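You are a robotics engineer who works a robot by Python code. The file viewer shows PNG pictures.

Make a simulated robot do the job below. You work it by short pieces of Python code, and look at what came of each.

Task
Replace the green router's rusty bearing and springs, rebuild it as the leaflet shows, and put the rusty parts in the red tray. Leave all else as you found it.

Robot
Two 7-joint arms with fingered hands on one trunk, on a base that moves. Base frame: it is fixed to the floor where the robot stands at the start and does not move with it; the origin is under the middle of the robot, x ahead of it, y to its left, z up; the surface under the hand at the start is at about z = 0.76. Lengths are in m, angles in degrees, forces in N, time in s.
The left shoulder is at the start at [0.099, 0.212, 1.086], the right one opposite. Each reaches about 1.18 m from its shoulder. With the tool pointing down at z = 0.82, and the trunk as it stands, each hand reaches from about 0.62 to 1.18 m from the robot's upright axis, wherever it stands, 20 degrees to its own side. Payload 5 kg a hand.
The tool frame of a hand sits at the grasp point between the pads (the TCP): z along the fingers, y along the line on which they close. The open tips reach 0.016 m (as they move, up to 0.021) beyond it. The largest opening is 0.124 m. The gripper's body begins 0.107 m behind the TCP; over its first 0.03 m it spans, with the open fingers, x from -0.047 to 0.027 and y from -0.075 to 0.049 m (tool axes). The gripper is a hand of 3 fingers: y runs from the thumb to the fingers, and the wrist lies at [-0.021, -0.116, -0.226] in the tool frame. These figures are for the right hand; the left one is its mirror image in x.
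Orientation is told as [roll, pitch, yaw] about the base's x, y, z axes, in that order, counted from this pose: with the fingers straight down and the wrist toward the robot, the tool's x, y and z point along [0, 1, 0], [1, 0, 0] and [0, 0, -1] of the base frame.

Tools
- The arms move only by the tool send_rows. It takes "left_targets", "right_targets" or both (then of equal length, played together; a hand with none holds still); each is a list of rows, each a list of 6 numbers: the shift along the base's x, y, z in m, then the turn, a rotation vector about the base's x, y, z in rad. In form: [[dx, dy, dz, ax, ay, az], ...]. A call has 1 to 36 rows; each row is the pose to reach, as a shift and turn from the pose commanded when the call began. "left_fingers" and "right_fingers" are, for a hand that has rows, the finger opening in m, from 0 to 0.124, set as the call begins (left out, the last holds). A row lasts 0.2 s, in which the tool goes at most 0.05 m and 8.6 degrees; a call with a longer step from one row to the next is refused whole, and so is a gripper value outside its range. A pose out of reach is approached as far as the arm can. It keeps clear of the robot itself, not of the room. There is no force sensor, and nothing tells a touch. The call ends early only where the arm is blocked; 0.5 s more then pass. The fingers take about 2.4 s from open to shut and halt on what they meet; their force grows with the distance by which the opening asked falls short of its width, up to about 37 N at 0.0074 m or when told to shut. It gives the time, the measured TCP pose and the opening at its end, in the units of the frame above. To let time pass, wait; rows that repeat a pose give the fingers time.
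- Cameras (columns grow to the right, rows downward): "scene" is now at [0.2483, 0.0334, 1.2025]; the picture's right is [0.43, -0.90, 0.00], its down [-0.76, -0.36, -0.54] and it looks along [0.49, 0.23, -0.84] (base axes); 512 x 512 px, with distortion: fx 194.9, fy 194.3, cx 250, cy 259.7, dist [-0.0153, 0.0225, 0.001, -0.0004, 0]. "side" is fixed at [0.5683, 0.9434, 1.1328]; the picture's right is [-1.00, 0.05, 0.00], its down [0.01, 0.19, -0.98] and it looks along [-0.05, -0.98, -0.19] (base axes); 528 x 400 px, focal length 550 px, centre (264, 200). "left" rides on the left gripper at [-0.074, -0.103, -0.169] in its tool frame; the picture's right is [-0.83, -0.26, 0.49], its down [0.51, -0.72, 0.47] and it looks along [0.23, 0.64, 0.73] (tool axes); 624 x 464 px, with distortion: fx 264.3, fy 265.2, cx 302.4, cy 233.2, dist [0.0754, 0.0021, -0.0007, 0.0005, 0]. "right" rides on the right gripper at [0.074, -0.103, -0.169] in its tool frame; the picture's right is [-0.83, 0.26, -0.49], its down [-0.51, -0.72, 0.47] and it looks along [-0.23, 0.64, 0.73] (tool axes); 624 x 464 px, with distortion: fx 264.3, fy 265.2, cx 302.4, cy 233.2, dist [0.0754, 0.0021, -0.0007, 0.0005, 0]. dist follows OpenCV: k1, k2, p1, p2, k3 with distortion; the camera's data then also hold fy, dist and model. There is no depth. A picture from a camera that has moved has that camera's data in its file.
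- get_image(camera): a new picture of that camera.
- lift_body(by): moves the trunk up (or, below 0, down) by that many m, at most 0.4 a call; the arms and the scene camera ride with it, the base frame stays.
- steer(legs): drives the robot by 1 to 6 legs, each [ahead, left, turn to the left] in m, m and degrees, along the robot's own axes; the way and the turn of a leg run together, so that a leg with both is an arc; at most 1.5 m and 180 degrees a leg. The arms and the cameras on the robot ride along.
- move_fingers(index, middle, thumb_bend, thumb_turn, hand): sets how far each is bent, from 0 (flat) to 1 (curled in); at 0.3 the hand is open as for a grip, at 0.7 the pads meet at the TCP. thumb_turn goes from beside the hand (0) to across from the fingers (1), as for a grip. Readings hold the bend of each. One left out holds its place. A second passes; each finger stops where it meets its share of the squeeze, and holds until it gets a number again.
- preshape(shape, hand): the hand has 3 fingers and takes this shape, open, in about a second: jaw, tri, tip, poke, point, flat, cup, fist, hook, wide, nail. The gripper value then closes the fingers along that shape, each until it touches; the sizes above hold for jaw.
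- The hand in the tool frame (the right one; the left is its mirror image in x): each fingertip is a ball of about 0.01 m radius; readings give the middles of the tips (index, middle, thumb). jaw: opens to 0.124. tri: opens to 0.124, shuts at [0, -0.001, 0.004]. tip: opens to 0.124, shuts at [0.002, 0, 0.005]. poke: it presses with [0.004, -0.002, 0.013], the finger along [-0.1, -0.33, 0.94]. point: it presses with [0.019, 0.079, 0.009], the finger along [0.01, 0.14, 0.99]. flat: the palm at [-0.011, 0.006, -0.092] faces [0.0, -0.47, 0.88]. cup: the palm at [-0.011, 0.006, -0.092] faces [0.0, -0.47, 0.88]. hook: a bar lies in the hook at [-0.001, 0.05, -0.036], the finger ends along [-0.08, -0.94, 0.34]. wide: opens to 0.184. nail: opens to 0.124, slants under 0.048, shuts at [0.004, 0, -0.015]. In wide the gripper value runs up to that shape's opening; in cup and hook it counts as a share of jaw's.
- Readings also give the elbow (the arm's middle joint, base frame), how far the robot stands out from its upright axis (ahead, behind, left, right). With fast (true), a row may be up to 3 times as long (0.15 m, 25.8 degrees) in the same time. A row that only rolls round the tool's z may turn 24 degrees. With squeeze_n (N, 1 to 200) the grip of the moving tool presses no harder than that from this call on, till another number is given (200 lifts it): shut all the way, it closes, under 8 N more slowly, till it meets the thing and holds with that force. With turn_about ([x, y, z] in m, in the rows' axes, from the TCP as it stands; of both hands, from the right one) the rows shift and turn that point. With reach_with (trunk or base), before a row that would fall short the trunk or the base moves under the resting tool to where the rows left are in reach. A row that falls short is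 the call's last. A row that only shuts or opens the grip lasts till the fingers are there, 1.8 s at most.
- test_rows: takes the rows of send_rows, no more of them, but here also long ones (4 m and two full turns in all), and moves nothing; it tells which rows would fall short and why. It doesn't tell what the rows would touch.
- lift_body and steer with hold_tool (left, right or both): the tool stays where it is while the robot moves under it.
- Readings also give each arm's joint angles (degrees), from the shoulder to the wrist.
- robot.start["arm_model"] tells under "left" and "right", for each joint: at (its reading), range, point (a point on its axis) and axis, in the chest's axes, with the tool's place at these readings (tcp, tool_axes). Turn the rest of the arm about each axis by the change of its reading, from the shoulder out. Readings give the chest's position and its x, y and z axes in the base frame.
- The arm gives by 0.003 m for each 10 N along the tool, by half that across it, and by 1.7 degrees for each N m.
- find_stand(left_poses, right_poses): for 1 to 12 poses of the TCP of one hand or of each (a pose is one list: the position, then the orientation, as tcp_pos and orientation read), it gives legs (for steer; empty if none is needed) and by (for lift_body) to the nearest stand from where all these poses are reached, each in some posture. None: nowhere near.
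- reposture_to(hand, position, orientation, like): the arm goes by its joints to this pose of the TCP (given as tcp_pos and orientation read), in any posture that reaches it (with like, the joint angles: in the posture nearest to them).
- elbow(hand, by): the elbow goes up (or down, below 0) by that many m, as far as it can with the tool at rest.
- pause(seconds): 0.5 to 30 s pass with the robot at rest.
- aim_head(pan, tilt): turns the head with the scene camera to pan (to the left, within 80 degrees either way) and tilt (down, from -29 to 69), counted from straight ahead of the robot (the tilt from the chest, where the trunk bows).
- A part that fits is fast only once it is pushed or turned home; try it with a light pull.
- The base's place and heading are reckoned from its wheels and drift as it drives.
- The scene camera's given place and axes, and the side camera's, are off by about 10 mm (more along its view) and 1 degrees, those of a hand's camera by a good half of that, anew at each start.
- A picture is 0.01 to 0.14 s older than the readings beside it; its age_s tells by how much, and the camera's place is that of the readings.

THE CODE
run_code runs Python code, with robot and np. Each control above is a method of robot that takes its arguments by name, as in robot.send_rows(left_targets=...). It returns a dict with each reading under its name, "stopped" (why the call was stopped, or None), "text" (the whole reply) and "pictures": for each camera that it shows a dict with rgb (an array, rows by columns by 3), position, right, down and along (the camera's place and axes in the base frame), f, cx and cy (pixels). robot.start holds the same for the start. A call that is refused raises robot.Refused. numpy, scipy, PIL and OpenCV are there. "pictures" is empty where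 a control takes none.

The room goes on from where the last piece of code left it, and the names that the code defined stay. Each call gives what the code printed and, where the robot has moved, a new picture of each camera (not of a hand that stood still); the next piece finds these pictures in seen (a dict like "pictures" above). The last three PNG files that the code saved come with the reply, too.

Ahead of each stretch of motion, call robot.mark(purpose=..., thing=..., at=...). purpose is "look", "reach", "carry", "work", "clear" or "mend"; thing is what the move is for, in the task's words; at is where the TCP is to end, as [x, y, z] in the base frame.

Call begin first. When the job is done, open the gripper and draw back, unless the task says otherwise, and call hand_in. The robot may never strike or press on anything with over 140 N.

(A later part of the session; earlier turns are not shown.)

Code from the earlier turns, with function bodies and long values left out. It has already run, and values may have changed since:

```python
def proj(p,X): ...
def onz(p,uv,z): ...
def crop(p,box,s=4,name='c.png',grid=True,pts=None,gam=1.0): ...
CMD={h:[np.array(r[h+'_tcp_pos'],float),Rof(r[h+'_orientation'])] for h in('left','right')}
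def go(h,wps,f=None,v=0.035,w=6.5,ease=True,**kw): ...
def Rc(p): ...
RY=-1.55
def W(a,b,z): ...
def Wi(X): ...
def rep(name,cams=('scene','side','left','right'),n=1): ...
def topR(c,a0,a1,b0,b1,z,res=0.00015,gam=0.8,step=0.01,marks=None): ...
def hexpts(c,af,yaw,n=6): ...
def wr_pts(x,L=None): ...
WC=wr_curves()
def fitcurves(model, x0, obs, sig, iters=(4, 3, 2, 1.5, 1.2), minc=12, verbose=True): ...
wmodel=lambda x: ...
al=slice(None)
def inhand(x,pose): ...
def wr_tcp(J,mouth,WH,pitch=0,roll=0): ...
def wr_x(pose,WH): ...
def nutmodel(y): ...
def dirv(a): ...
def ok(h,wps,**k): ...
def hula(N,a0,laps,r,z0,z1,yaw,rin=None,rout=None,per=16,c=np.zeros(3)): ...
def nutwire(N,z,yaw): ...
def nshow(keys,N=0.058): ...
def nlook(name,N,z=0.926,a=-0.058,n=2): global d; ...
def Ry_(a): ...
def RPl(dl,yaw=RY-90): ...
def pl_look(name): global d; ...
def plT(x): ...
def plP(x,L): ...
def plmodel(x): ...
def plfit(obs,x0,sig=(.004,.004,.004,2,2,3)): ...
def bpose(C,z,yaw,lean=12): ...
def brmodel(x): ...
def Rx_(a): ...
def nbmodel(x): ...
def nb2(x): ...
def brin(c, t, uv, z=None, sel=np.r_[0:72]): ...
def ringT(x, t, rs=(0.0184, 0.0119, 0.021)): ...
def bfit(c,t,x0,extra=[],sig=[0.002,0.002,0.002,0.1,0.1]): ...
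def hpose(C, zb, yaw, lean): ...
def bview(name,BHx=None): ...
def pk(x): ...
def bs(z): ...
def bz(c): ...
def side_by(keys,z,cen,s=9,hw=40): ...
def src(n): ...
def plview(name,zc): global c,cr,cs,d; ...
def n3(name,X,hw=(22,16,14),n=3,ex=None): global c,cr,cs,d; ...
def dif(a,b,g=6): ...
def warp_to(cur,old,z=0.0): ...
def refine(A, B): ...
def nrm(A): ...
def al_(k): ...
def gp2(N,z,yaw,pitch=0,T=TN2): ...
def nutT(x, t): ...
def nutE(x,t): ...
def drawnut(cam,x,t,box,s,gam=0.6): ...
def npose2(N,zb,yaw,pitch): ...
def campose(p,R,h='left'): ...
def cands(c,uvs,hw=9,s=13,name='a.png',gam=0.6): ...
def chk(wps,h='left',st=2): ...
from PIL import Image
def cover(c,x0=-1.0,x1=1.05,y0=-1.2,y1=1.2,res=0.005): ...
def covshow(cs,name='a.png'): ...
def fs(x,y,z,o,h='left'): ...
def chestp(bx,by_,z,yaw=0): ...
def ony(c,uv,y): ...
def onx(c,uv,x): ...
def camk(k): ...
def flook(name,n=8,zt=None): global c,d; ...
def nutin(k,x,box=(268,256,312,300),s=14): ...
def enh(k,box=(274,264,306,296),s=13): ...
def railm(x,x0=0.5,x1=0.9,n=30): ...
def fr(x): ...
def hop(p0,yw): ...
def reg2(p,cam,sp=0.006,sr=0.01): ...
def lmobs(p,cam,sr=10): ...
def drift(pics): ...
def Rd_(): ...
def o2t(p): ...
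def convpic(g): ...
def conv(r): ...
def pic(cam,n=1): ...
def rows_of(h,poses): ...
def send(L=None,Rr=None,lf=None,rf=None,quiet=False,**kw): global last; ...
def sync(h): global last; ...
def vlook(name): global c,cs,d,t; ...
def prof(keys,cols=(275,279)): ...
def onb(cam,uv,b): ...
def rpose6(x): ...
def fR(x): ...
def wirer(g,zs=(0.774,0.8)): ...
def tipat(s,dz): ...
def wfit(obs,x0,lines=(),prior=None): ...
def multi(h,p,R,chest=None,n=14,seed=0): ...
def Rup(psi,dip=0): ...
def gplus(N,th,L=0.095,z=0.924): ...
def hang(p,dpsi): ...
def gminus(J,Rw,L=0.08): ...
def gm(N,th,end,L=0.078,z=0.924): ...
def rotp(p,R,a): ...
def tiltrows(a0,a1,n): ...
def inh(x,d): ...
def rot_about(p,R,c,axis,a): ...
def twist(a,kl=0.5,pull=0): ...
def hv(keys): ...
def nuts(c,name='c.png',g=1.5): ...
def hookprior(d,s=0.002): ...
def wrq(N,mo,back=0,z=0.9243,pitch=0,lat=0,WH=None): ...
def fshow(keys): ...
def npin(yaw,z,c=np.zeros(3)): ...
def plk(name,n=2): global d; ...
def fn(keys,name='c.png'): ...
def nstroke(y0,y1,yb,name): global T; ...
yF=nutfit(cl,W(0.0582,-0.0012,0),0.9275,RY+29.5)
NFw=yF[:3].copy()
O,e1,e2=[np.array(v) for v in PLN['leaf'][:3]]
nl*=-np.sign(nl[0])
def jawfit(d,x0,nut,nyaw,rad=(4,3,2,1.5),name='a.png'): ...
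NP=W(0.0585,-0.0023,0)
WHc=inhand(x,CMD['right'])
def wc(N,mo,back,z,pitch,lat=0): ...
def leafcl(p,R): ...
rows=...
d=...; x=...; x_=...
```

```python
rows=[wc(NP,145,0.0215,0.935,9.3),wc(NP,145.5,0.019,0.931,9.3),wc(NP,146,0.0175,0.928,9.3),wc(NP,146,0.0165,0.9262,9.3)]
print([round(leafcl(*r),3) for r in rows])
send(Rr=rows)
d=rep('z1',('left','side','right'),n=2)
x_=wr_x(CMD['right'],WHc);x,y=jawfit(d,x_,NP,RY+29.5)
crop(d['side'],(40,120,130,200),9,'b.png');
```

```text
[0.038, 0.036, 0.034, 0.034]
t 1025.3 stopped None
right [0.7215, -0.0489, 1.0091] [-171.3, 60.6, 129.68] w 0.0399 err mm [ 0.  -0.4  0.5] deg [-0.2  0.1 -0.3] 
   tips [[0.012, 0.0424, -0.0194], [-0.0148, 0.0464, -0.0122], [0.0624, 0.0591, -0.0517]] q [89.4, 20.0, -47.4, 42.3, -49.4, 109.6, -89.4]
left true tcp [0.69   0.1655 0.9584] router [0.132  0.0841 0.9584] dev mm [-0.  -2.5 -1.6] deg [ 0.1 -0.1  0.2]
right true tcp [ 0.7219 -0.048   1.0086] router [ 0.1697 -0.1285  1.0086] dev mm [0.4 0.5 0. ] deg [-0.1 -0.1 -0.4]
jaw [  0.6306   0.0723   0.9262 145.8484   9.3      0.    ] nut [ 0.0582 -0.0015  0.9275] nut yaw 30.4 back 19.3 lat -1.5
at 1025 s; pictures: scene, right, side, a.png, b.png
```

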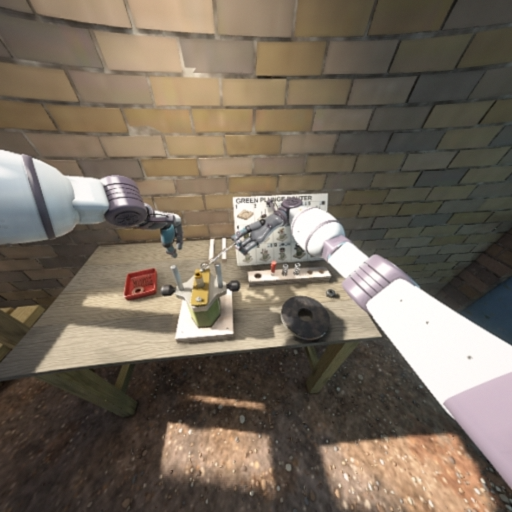

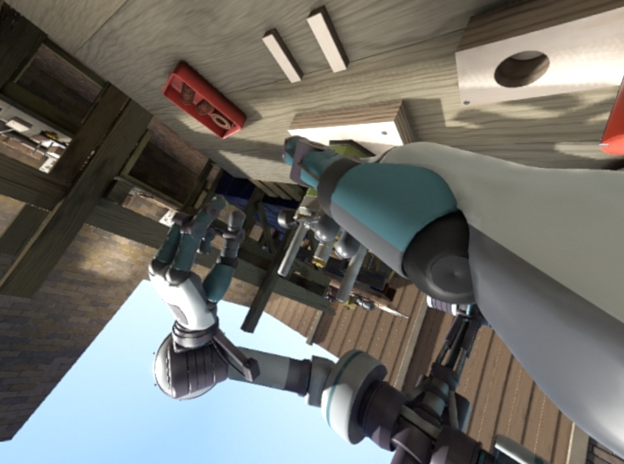

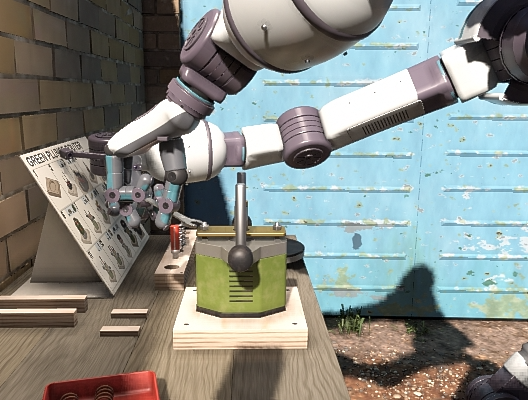

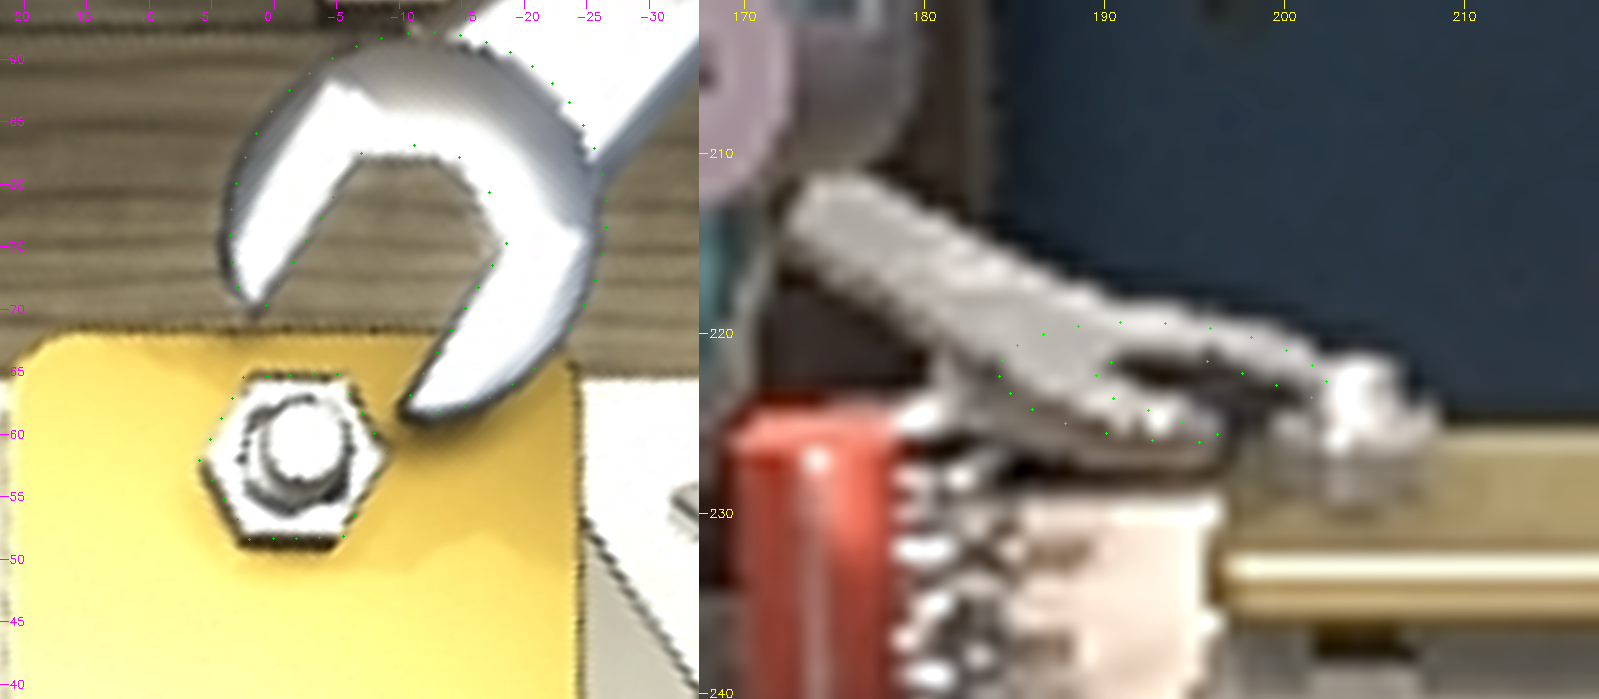

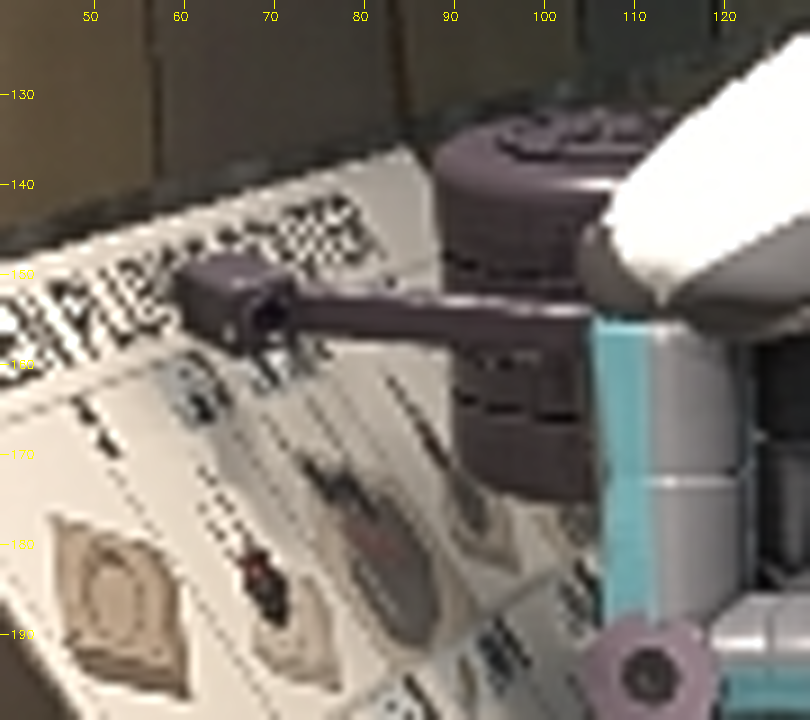

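```python
d=rep('w0',('left','side','right','scene'))
x,y=jawfit(d,wr_x(CMD['right'],WHc),NP,28.3)
print(wr_x(CMD['right'],WHc))
Image.fromarray(np.hstack([d['left']['rgb'],d['right']['rgb']])).save('b.png')
Image.fromarray(d['side']['rgb']).save('c.png')
```

```text
left true tcp [0.6904 0.1653 0.9576] router [0.1324 0.0839 0.9576] dev mm [ 0.4 -2.7 -2.4] deg [ 0.1 -0.1  0.2]
right true tcp [ 0.7219 -0.048   1.0086] router [ 0.1697 -0.1284  1.0086] dev mm [0.4 0.5 0. ] deg [-0.1 -0.1 -0.4]
jaw [  0.6309   0.0722   0.9262 145.5107   9.3      0.    ] nut [ 0.0585 -0.0017  0.9275] nut yaw 30.9 back 19.3 lat -1.7
[  0.6278   0.0719   0.9262 146.       9.3      0.    ]
at 1025 s; pictures: a.png, b.png, c.png
```

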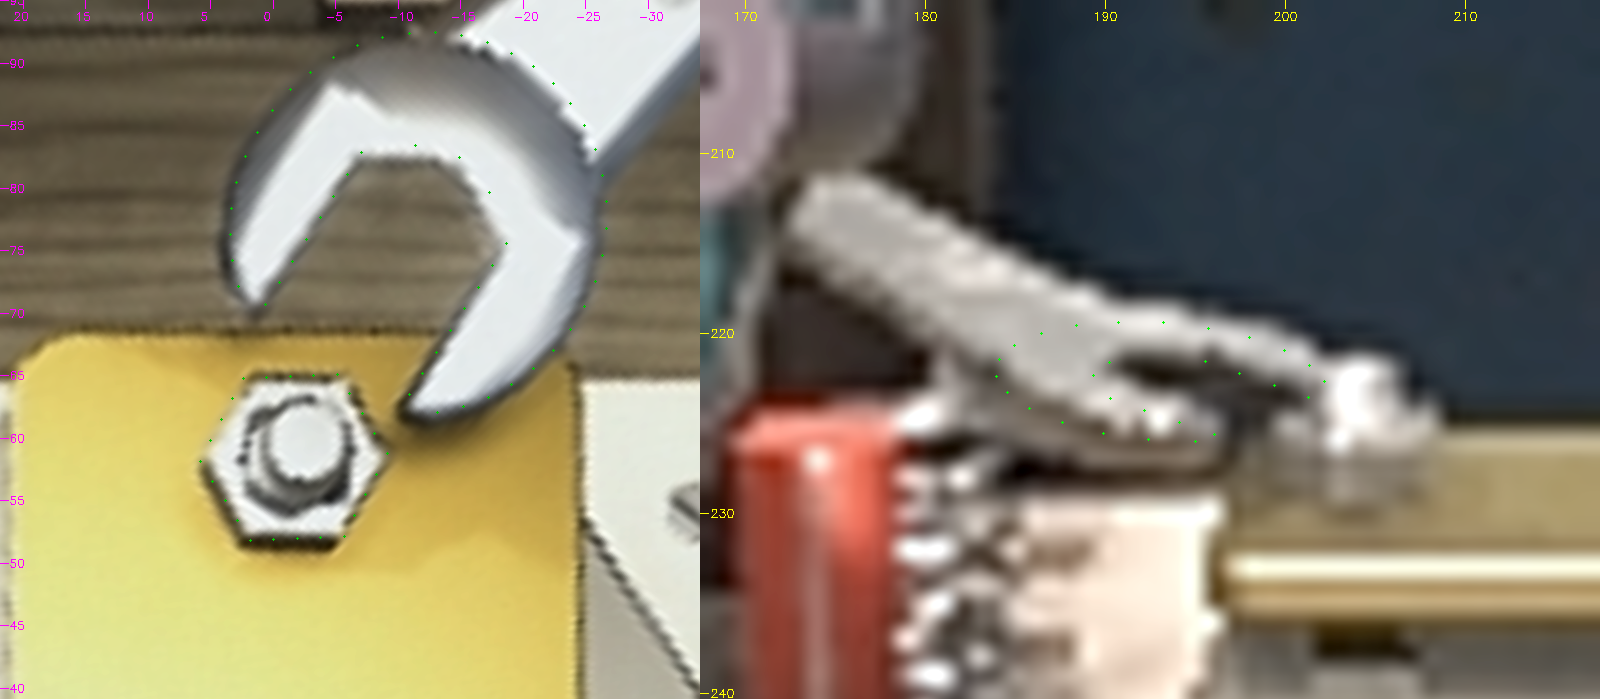

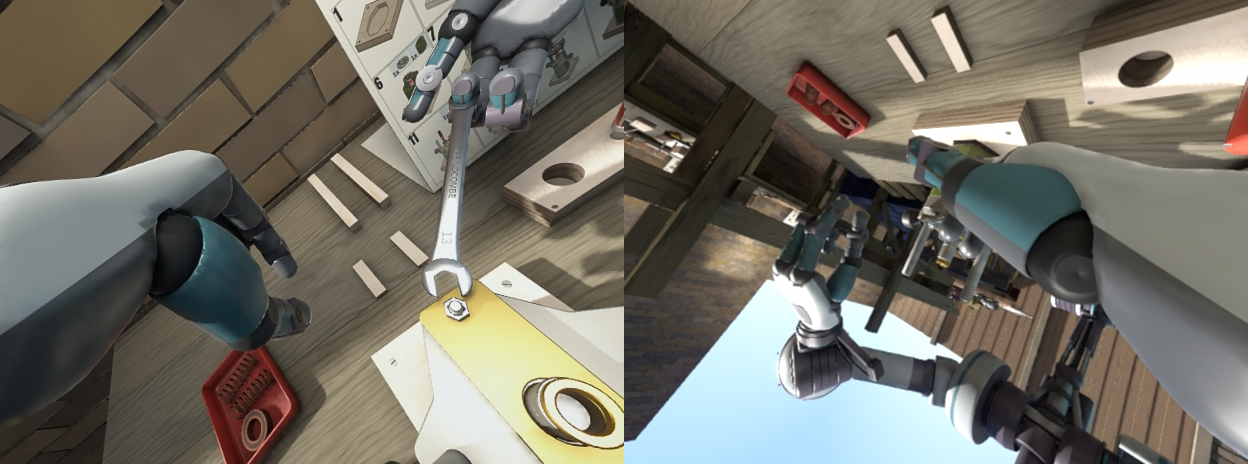

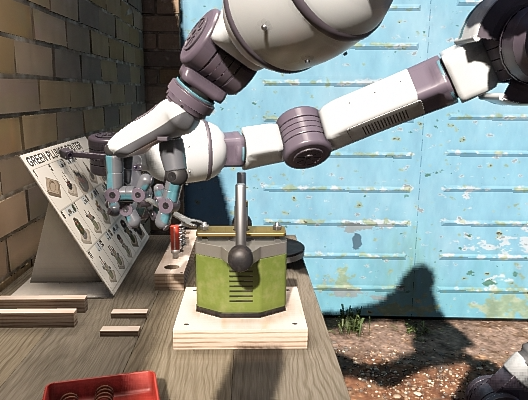

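```python
NP2=NP-np.array([0.0027,-0.0003,0])
w=[wc(NP2,148.5,0.0155,0.9256,9.0),wc(NP2,148.5,0.009,0.9254,8.5)]
robot.mark(purpose='reach',thing='far M8 nut (wrench jaw onto it)',at=w[-1][0].tolist())
print([leafcl(*q) for q in w])
if ok('right',w):
    go('right',w,v=0.004,w=2)
d=rep('w1',('left','side','right'))
x,y=jawfit(d,wr_x(CMD['right'],WHc)+np.r_[0.0031,0.0003,0,0,0,0],NP,28.3)
```

```text
[0.025905676491584255, 0.028657864750076926]
t 1026.9 stopped None
right [0.7185, -0.0404, 1.0041] [-171.7, 60.1, 131.88] w 0.0403 err mm [-0.2 -0.1 -1.5] deg [-0.3 -0.3 -0.3] 
   tips [[0.0124, 0.0411, -0.0196], [-0.0148, 0.0464, -0.0122], [0.0624, 0.0591, -0.0517]] q [90.1, 18.2, -48.0, 39.6, -49.6, 111.9, -90.9]
left true tcp [0.6903 0.1647 0.9571] router [0.1324 0.0833 0.9571] dev mm [ 0.3 -3.3 -2.9] deg [-0.1 -0.2  0.4]
right true tcp [ 0.7183 -0.039   1.0042] router [ 0.1659 -0.1196  1.0042] dev mm [-0.4  1.3 -1.5] deg [-0.1 -0.3 -0.5]
jaw [  0.6192   0.0772   0.9254 149.6089   8.5     -0.    ] nut [ 0.059  -0.0026  0.9275] nut yaw 28.5 back 5.8 lat 0.7
at 1027 s; pictures: scene, right, side, a.png
```

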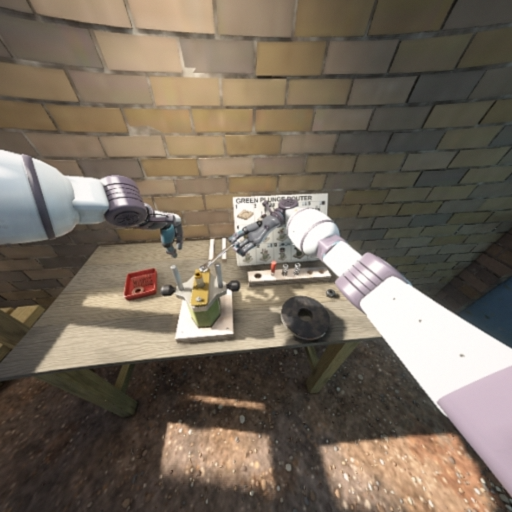

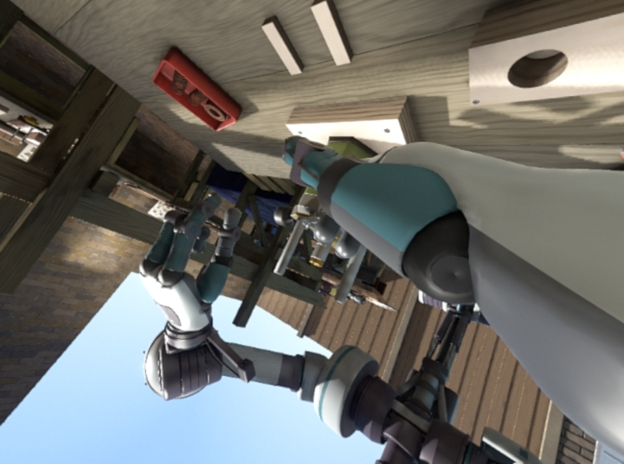

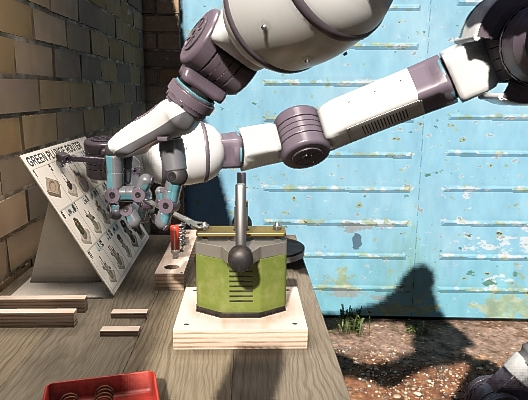

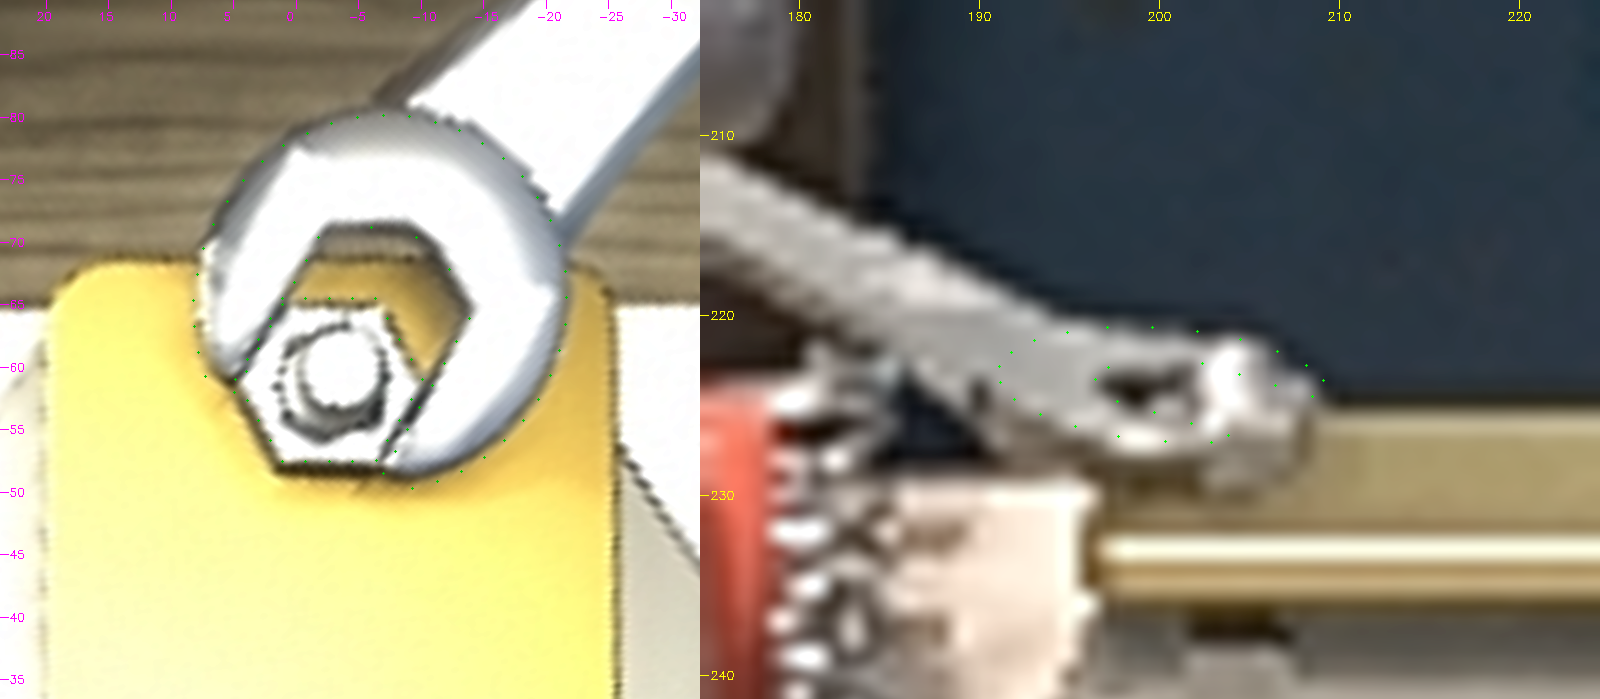

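```python
w=[wc(NP2,148,0.0025,0.9254,8.0),wc(NP2,145,0.002,0.9252,6.0)]
print([leafcl(*q) for q in w])
robot.mark(purpose='work',thing='far M8 nut (tighten with the wrench)',at=w[-1][0].tolist())
if ok('right',w):
    go('right',w,v=0.004,w=1.5)
d=rep('w2',('left','side','right'))
x,y=jawfit(d,np.r_[NP[:2],0.9252,146,6,0],NP,26)
```

```text
[0.03331236519443871, 0.037036702673558845]
t 1028.6 stopped None
right [0.7063, -0.0454, 0.9988] [-171.6, 57.4, 128.58] w 0.0399 err mm [-1.1 -0.2  0.1] deg [-0.2 -0.1 -0.1] 
   tips [[0.0113, 0.04, -0.0197], [-0.0148, 0.0464, -0.0122], [0.0624, 0.0591, -0.0517]] q [85.7, 21.3, -45.9, 46.7, -47.2, 107.4, -87.8]
left true tcp [0.6904 0.1645 0.9568] router [0.1325 0.0831 0.9568] dev mm [ 0.4 -3.5 -3.2] deg [-0.1 -0.2  0.4]
right true tcp [ 0.7076 -0.0455  0.9975] router [ 0.1554 -0.1264  0.9975] dev mm [ 0.2 -0.3 -1.1] deg [-0.1 -0.2 -0.2]
jaw [  0.6158   0.0772   0.9252 145.3229   6.       0.    ] nut [ 0.0591 -0.0023  0.9275] nut yaw 25.0 back 3.1 lat 2.7
at 1029 s; pictures: scene, right, side, a.png
```

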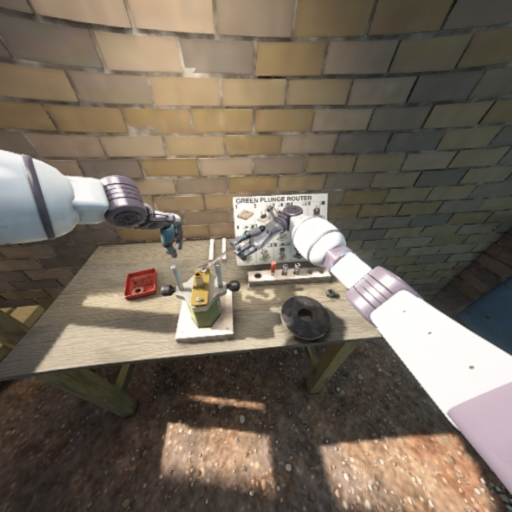

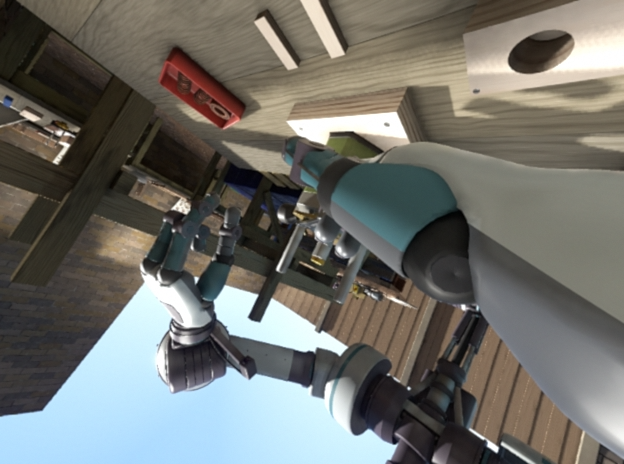

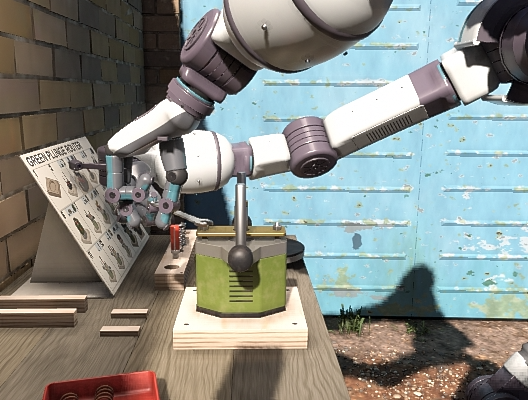

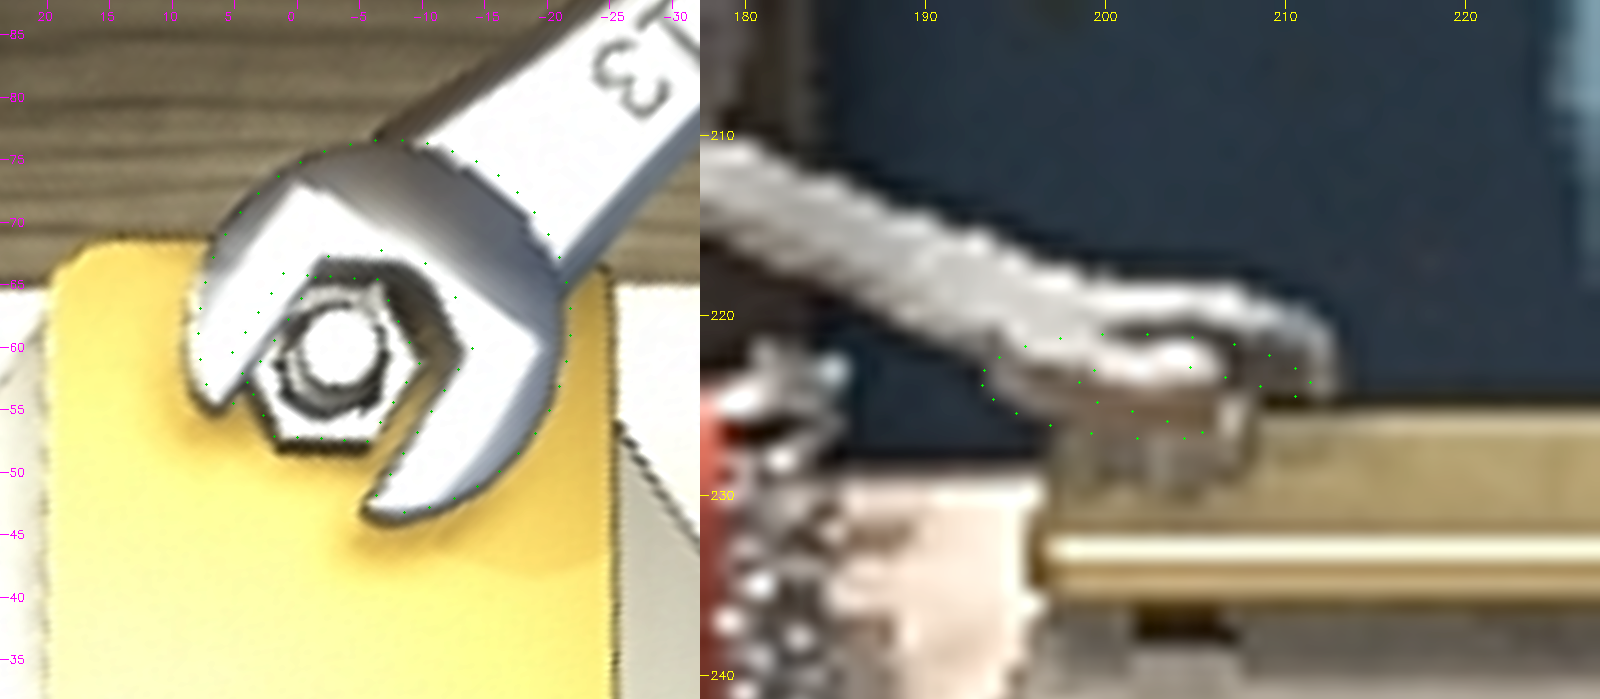

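```python
cl=d['leftc'];csd=d['sidec']
A=crop(cl,(390,220,510,350),6,None,gam=1.2)
B=crop(csd,(150,190,230,250),10,None,gam=0.8)
h=min(A.shape[0],B.shape[0]);Image.fromarray(np.hstack([A[:h],B[:h]])).save('a.png')
```

```text
at 1029 s; pictures: a.png
```

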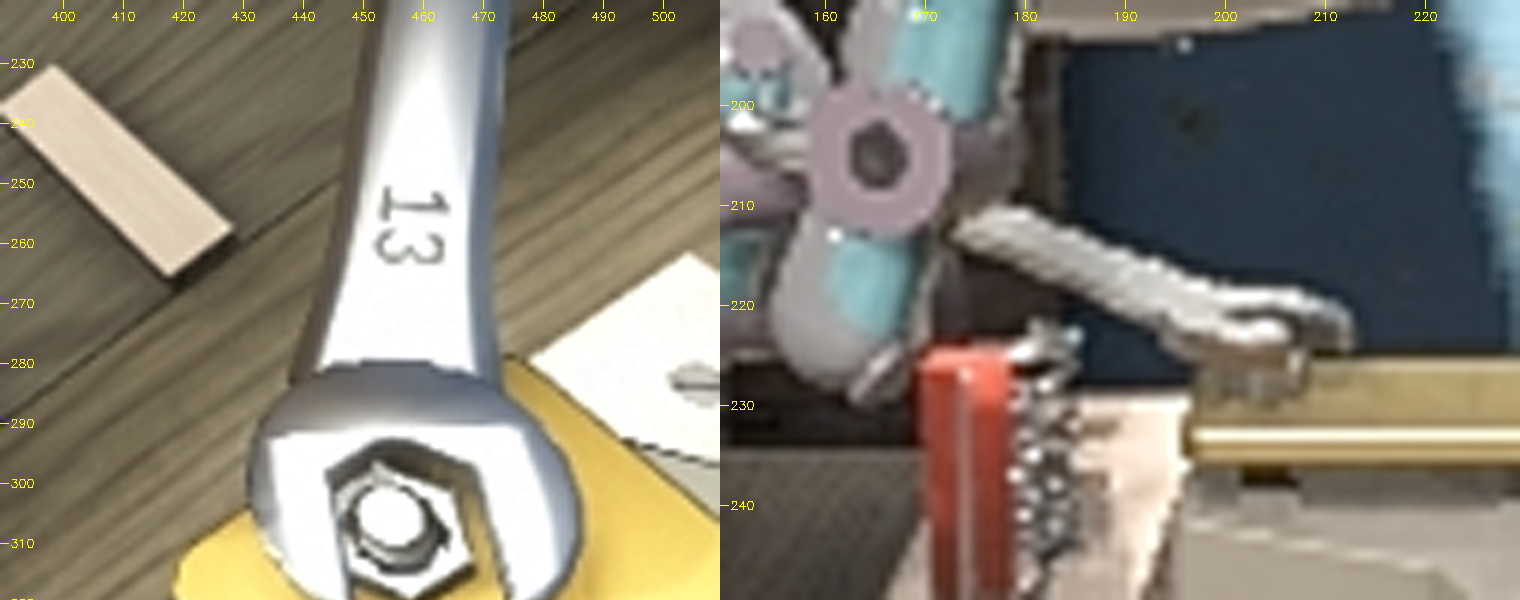

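```python
print({k:(v.shape,v[0],v[-1]) for k,v in WC.items()})
def jview(d,x,name='a.png'):
    cl,csd=d['leftc'],d['sidec'];P=wr_pts(x)
    m=proj(cl,x[:3])[0].astype(int);A=crop(cl,(m[0]-45,m[1]-55,m[0]+45,m[1]+35),8,None,gam=1.2,pts=proj(cl,P))
    m=proj(csd,x[:3])[0].astype(int);B=crop(csd,(m[0]-35,m[1]-25,m[0]+20,m[1]+20),16,None,gam=0.8,pts=proj(csd,P[::2]))
    h=min(A.shape[0],B.shape[0]);Image.fromarray(np.hstack([A[:h],B[:h]])).save(name)
def jz(d,x0,z,rad=(4,3,2,1.5)):
    cl=d['leftc'];full=lambda v:np.r_[v[0],v[1],z,v[2],x0[4],x0[5]]
    p0=onz(cl,proj(cl,x0[:3]),z)[0]
    obs=[(cl,k,al) for k in('jA','jB','oA','oB')]+[(cl,k,slice(0,10)) for k in('sA','sB')]
    return full(fitcurves(lambda v:wmodel(full(v)),np.r_[p0[:2],x0[3]],obs,[.003,.003,3],iters=rad,minc=10,verbose=False))
x=jz(d,np.r_[x[:4],6,0],0.931);print(x,x[:3]-y[:3]);jview(d,x)
```

```text
{'jA': ((10, 3), array([0.008 , 0.0068, 0.0028]), array([-0.003 ,  0.0068,  0.0028])), 'jB': ((10, 3), array([ 0.008 , -0.0068,  0.0028]), array([-0.003 , -0.0068,  0.0028])), 'tA': ((4, 3), array([-0.0044,  0.006 ,  0.0028]), array([-0.007 ,  0.0015,  0.0028])), 'tB': ((4, 3), array([-0.0044, -0.006 ,  0.0028]), array([-0.007 , -0.0015,  0.0028])), 'oA': ((12, 3), array([0.0088, 0.0103, 0.0028]), array([-0.0087,  0.0126,  0.0028])), 'oB': ((16, 3), array([ 0.0088, -0.0103,  0.0028]), array([-0.0141, -0.0072,  0.0028])), 'sA': ((36, 3), array([-0.0169,  0.0137,  0.    ]), array([-0.1282,  0.0426,  0.    ])), 'sB': ((36, 3), array([-0.0218, -0.0036,  0.    ]), array([-0.1316,  0.0308,  0.    ]))}
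[  0.6142   0.0786   0.931  144.6684   6.       0.    ] [-0.0005 -0.0025  0.0035]
at 1029 s; pictures: a.png
```

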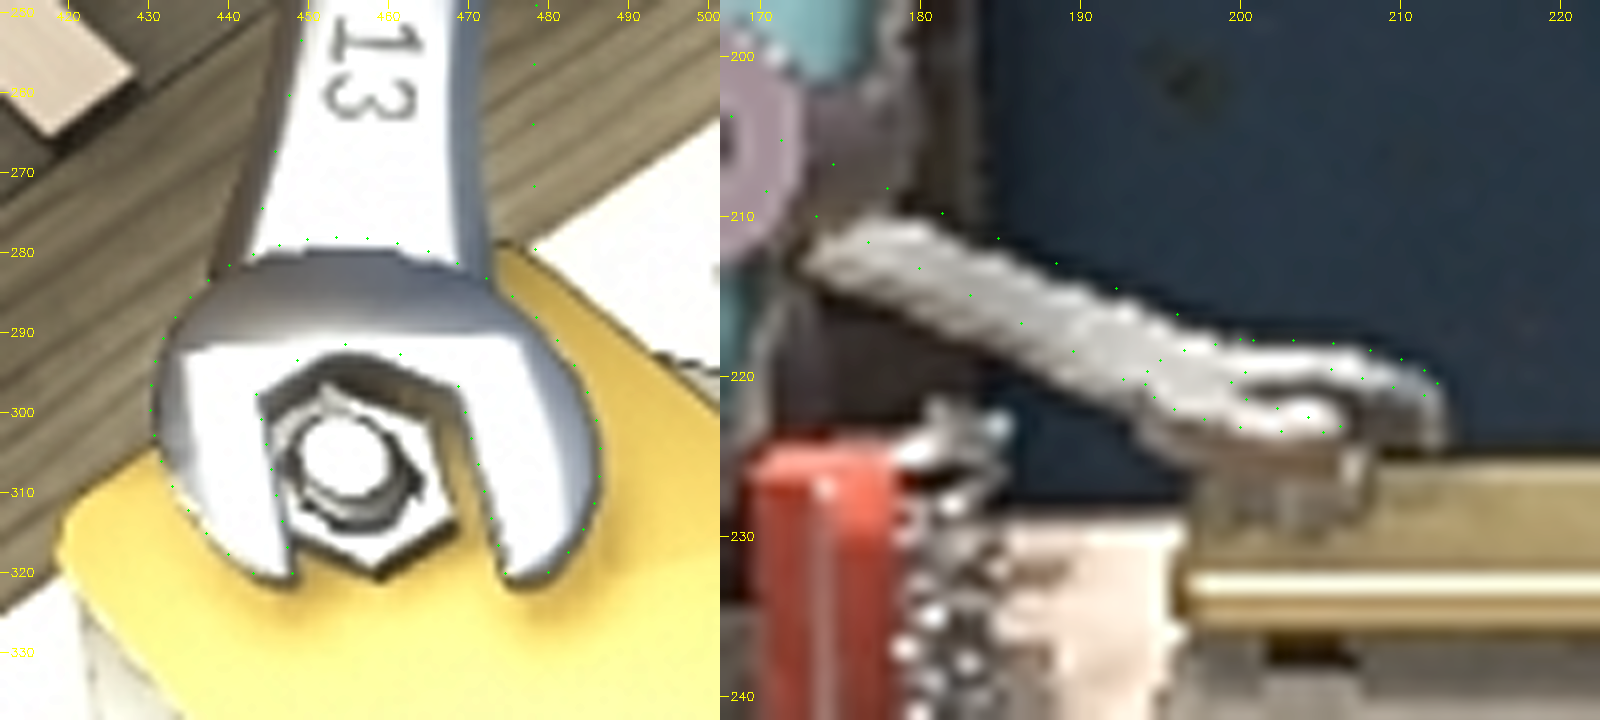

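```python
NP3=np.array([0.6135,0.0826,0])
w=[wc(NP3,148.0,0.001,0.9250,6.5),wc(NP3,149,0.001,0.9215,7.0)]
print([leafcl(*q) for q in w])
robot.mark(purpose='mend',thing='far M8 nut (seat the wrench jaw)',at=w[-1][0].tolist())
if ok('right',w):
    go('right',w,v=0.003,w=1.2)
d=rep('w3',('left','side','right'))
x=jz(d,np.r_[y[:2],0.926,148,6,0],0.926);print(x,x[:3]-y[:3]);jview(d,x)
```

```text
[0.02660967947450488, 0.02322641825945328]
t 1030.3 stopped None
right [0.7148, -0.0367, 0.9982] [-171.5, 58.7, 132.28] w 0.0397 err mm [-1.6 -1.1  0.5] deg [-0.4 -0.3 -0.5] 
   tips [[0.0121, 0.0425, -0.0212], [-0.0148, 0.0464, -0.0122], [0.0624, 0.0591, -0.0517]] q [89.8, 17.3, -47.9, 38.1, -49.3, 112.6, -91.5]
left true tcp [0.6894 0.1643 0.9587] router [0.1316 0.0829 0.9587] dev mm [-0.6 -3.7 -1.3] deg [ 0.2 -0.1  0.2]
right true tcp [ 0.7169 -0.0352  0.9969] router [ 0.1644 -0.1158  0.9969] dev mm [ 0.5  0.4 -0.8] deg [-0.3 -0.4 -0.6]
[  0.6135   0.0804   0.926  149.7876   6.       0.    ] [-0.0013 -0.0007 -0.0015]
at 1030 s; pictures: scene, right, side, a.png
```

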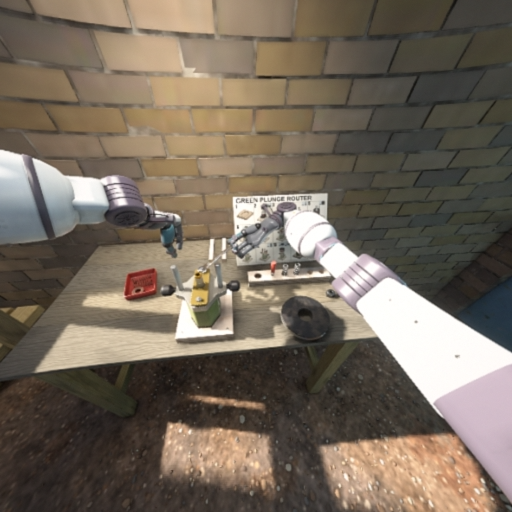

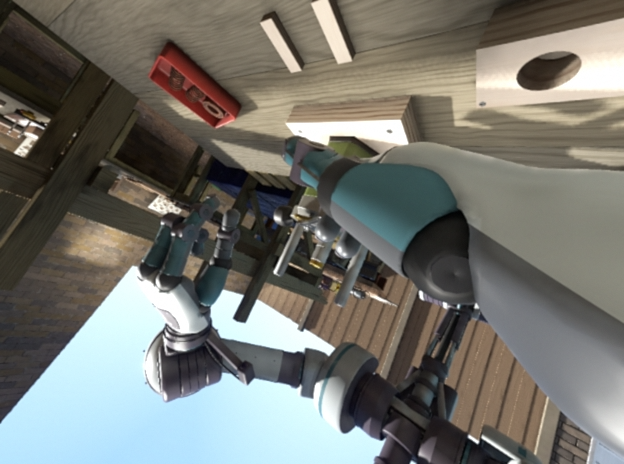

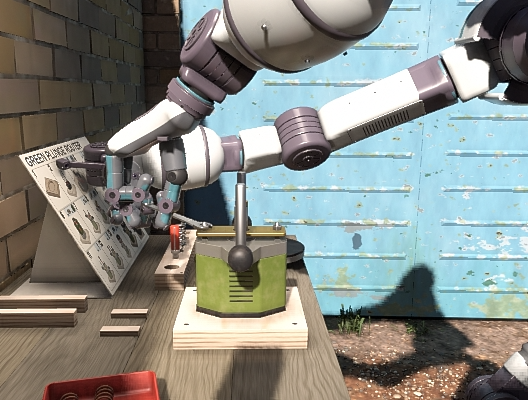

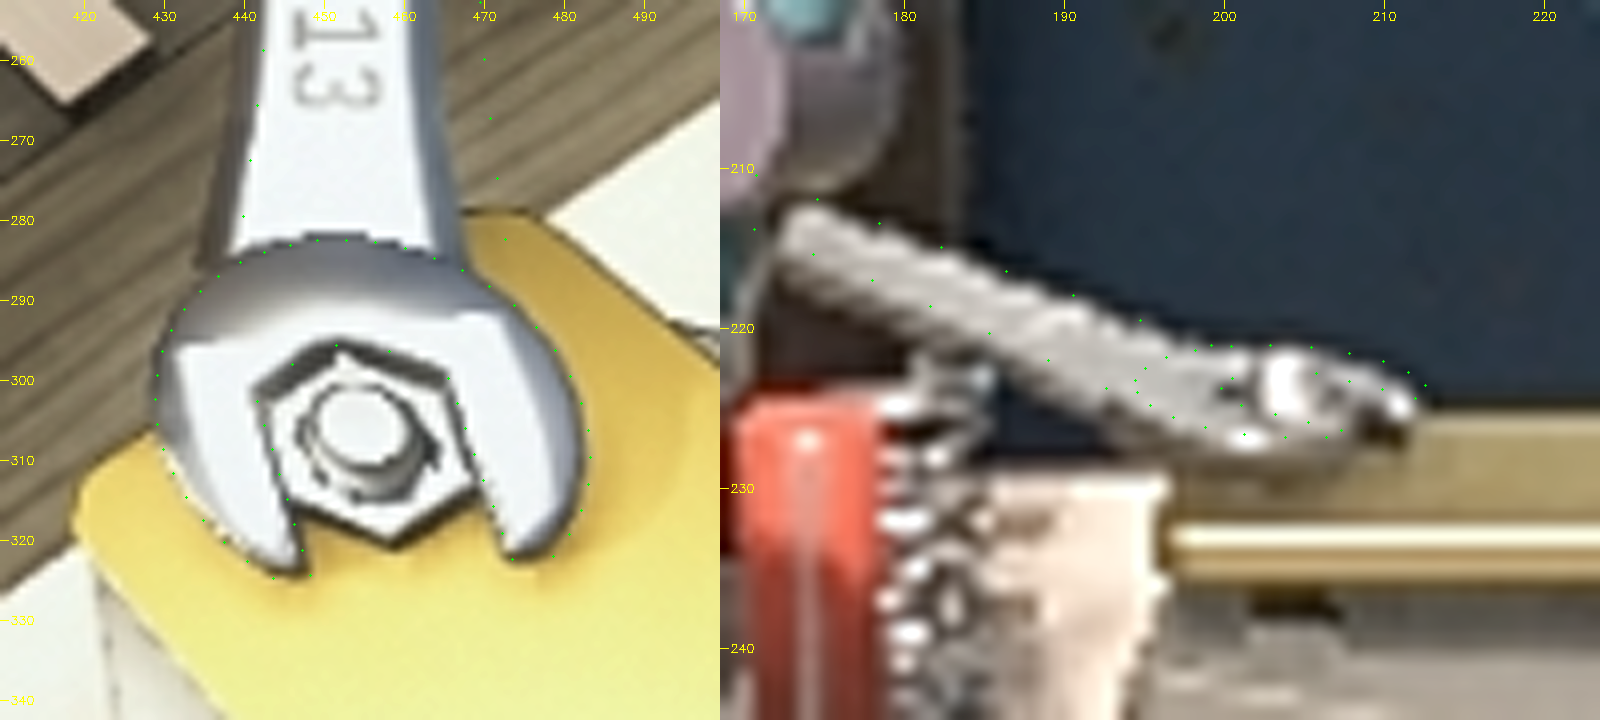

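```python
w=[wc(NP3,m,0.0005,0.9212,p) for m,p in((145,6),(140,5),(135,4.5))]
robot.mark(purpose='work',thing='far M8 nut (tighten with the wrench)',at=w[-1][0].tolist())
if ok('right',w):
    go('right',w,v=0.008,w=2.0)
def nview(d,x0,nyaw,z=0.9255):
    cl=d['leftc'];x=jz(d,x0,z)
    y=fitcurves(lambda v:nutmodel(np.r_[v[0],v[1],0.9275,v[2]]),np.r_[x0[:2],nyaw],[(cl,k,al) for k in '012345'],[.001,.001,4],iters=(1.5,1.2),minc=15,verbose=False);y=np.r_[y[:2],0.9275,y[2]]
    v=x[:3]-y[:3];print('jaw',x.round(4),'nut',Wi(y[:3]).round(4),'nut yaw',y[3].round(1),'back %.1f lat %.1f'%(-(v@dirv(x[3]))*1e3,(v@dirv(x[3]+90))*1e3));jview(d,x);return x,y
d=rep('w4',('left','side','right'))
x,y=nview(d,np.r_[0.614,0.0805,0.9255,137,5,0],18)
```

```text
t 1032.8 stopped None
right [0.6857, -0.0623, 0.9919] [-171.6, 55.9, 118.58] w 0.0401 err mm [-0.2 -2.9  1.4] deg [-0.2 -0.1 -0.1] 
   tips [[0.012, 0.0425, -0.02], [-0.0148, 0.0464, -0.0122], [0.0624, 0.0591, -0.0517]] q [76.7, 28.9, -41.8, 63.6, -45.4, 93.5, -82.4]
left true tcp [0.6892 0.1649 0.9582] router [0.1313 0.0835 0.9582] dev mm [-0.8 -3.1 -1.8] deg [ 0.2 -0.1  0.2]
right true tcp [ 0.6871 -0.0602  0.9914] router [ 0.1352 -0.1416  0.9914] dev mm [ 1.2 -0.8  0.9] deg [-0.1 -0.1 -0.3]
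jaw [  0.6142   0.0805   0.9255 134.465    5.       0.    ] nut [ 0.059  -0.0027  0.9275] nut yaw 15.3 back -0.2 lat 0.4
at 1033 s; pictures: scene, right, side, a.png
```

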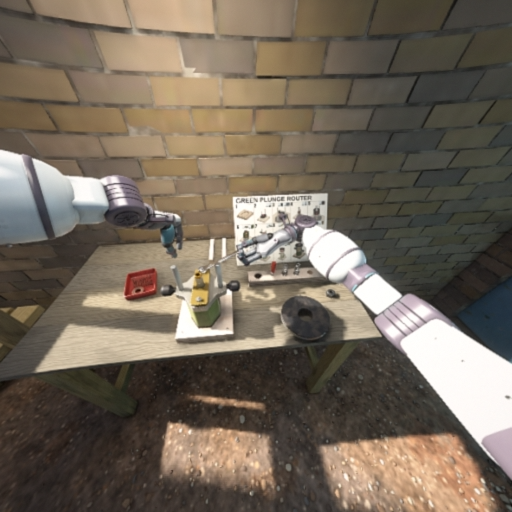

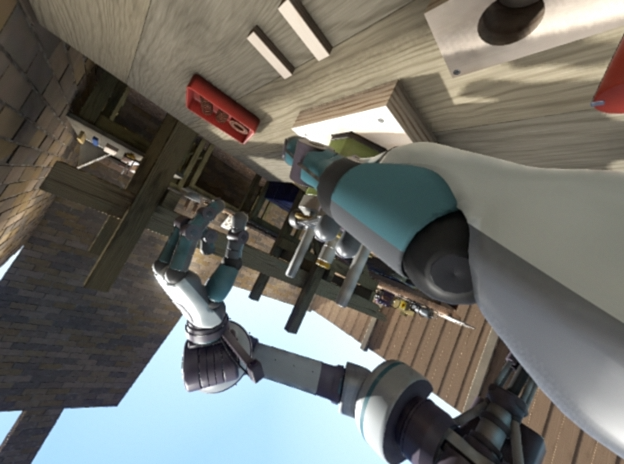

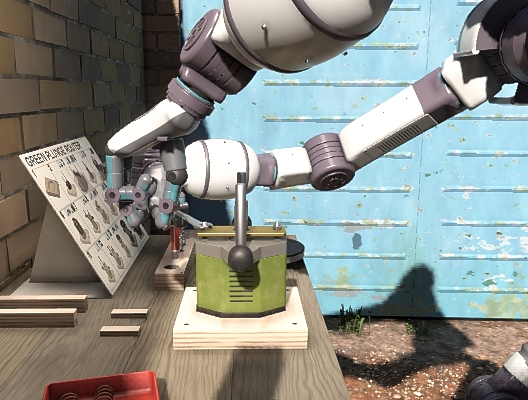

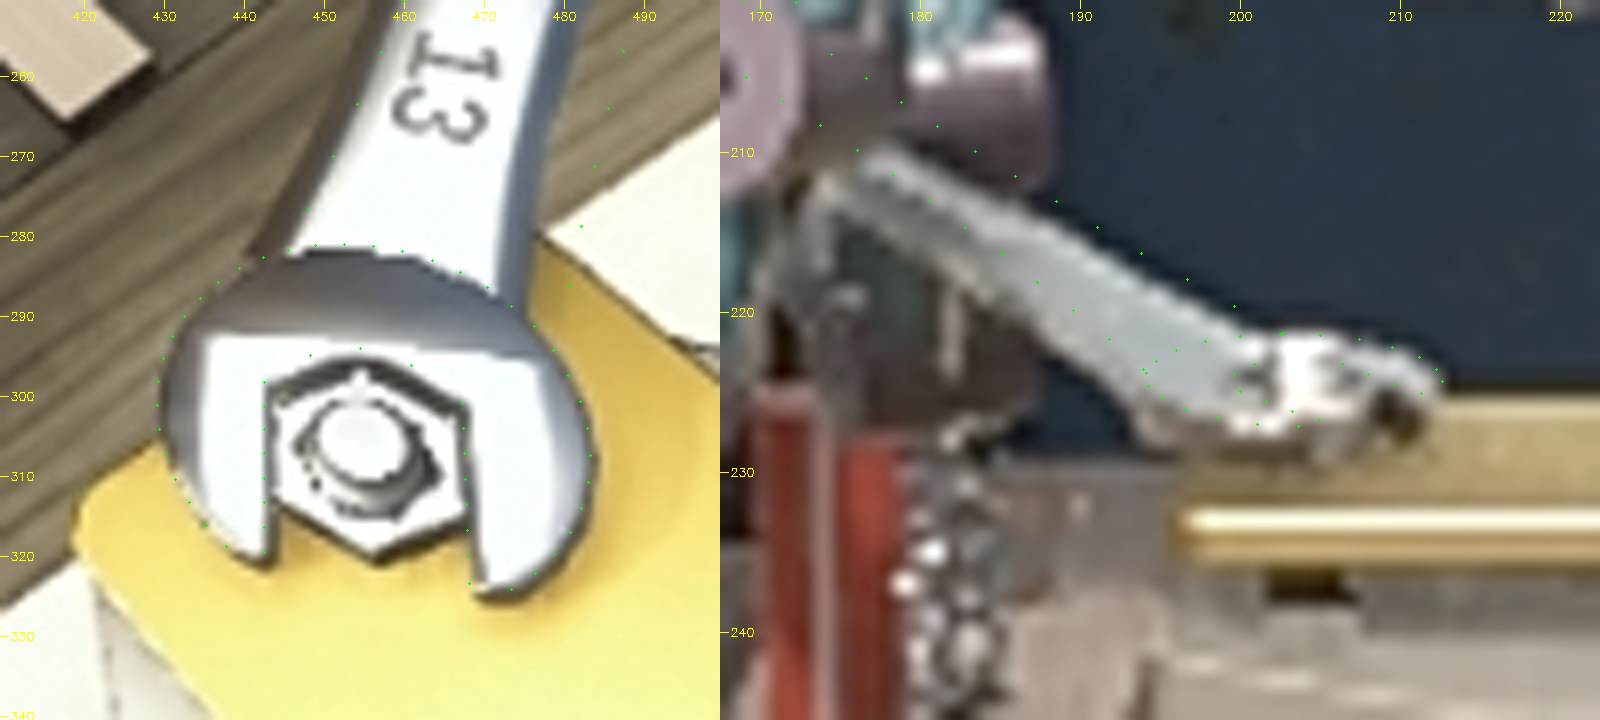

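```python
NP3=NP3+[0,0.0005,0]
w=[wc(NP3,m,0.0005,0.9207,p) for m,p in((130,4.2),(125,4),(120,4))]
if ok('right',w):
    go('right',w,v=0.008,w=2.0)
d=rep('w5',('left','side','right'))
x,y=nview(d,np.r_[0.614,0.0805,0.9255,121,4,0],4)
```

```text
t 1035.3 stopped None
right [0.6447, -0.0755, 0.9891] [-171.7, 55.5, 103.18] w 0.0401 err mm [-2.1 -2.1  0.5] deg [-0.3 -0.1 -0.5] 
   tips [[0.012, 0.0425, -0.02], [-0.0148, 0.0464, -0.0122], [0.0624, 0.0591, -0.0517]] q [64.4, 39.1, -37.7, 85.3, -44.8, 71.5, -77.9]
left true tcp [0.689  0.165  0.9585] router [0.1311 0.0836 0.9585] dev mm [-1.  -3.  -1.5] deg [ 0.2 -0.1  0.1]
right true tcp [ 0.646  -0.0768  0.9874] router [ 0.0946 -0.1593  0.9874] dev mm [-0.9 -3.5 -1.3] deg [-0.1 -0.2 -0.4]
jaw [  0.6135   0.081    0.9255 119.6989   4.       0.    ] nut [ 0.0586 -0.0028  0.9275] nut yaw 3.8 back -0.6 lat 0.4
at 1035 s; pictures: scene, right, side, a.png
```

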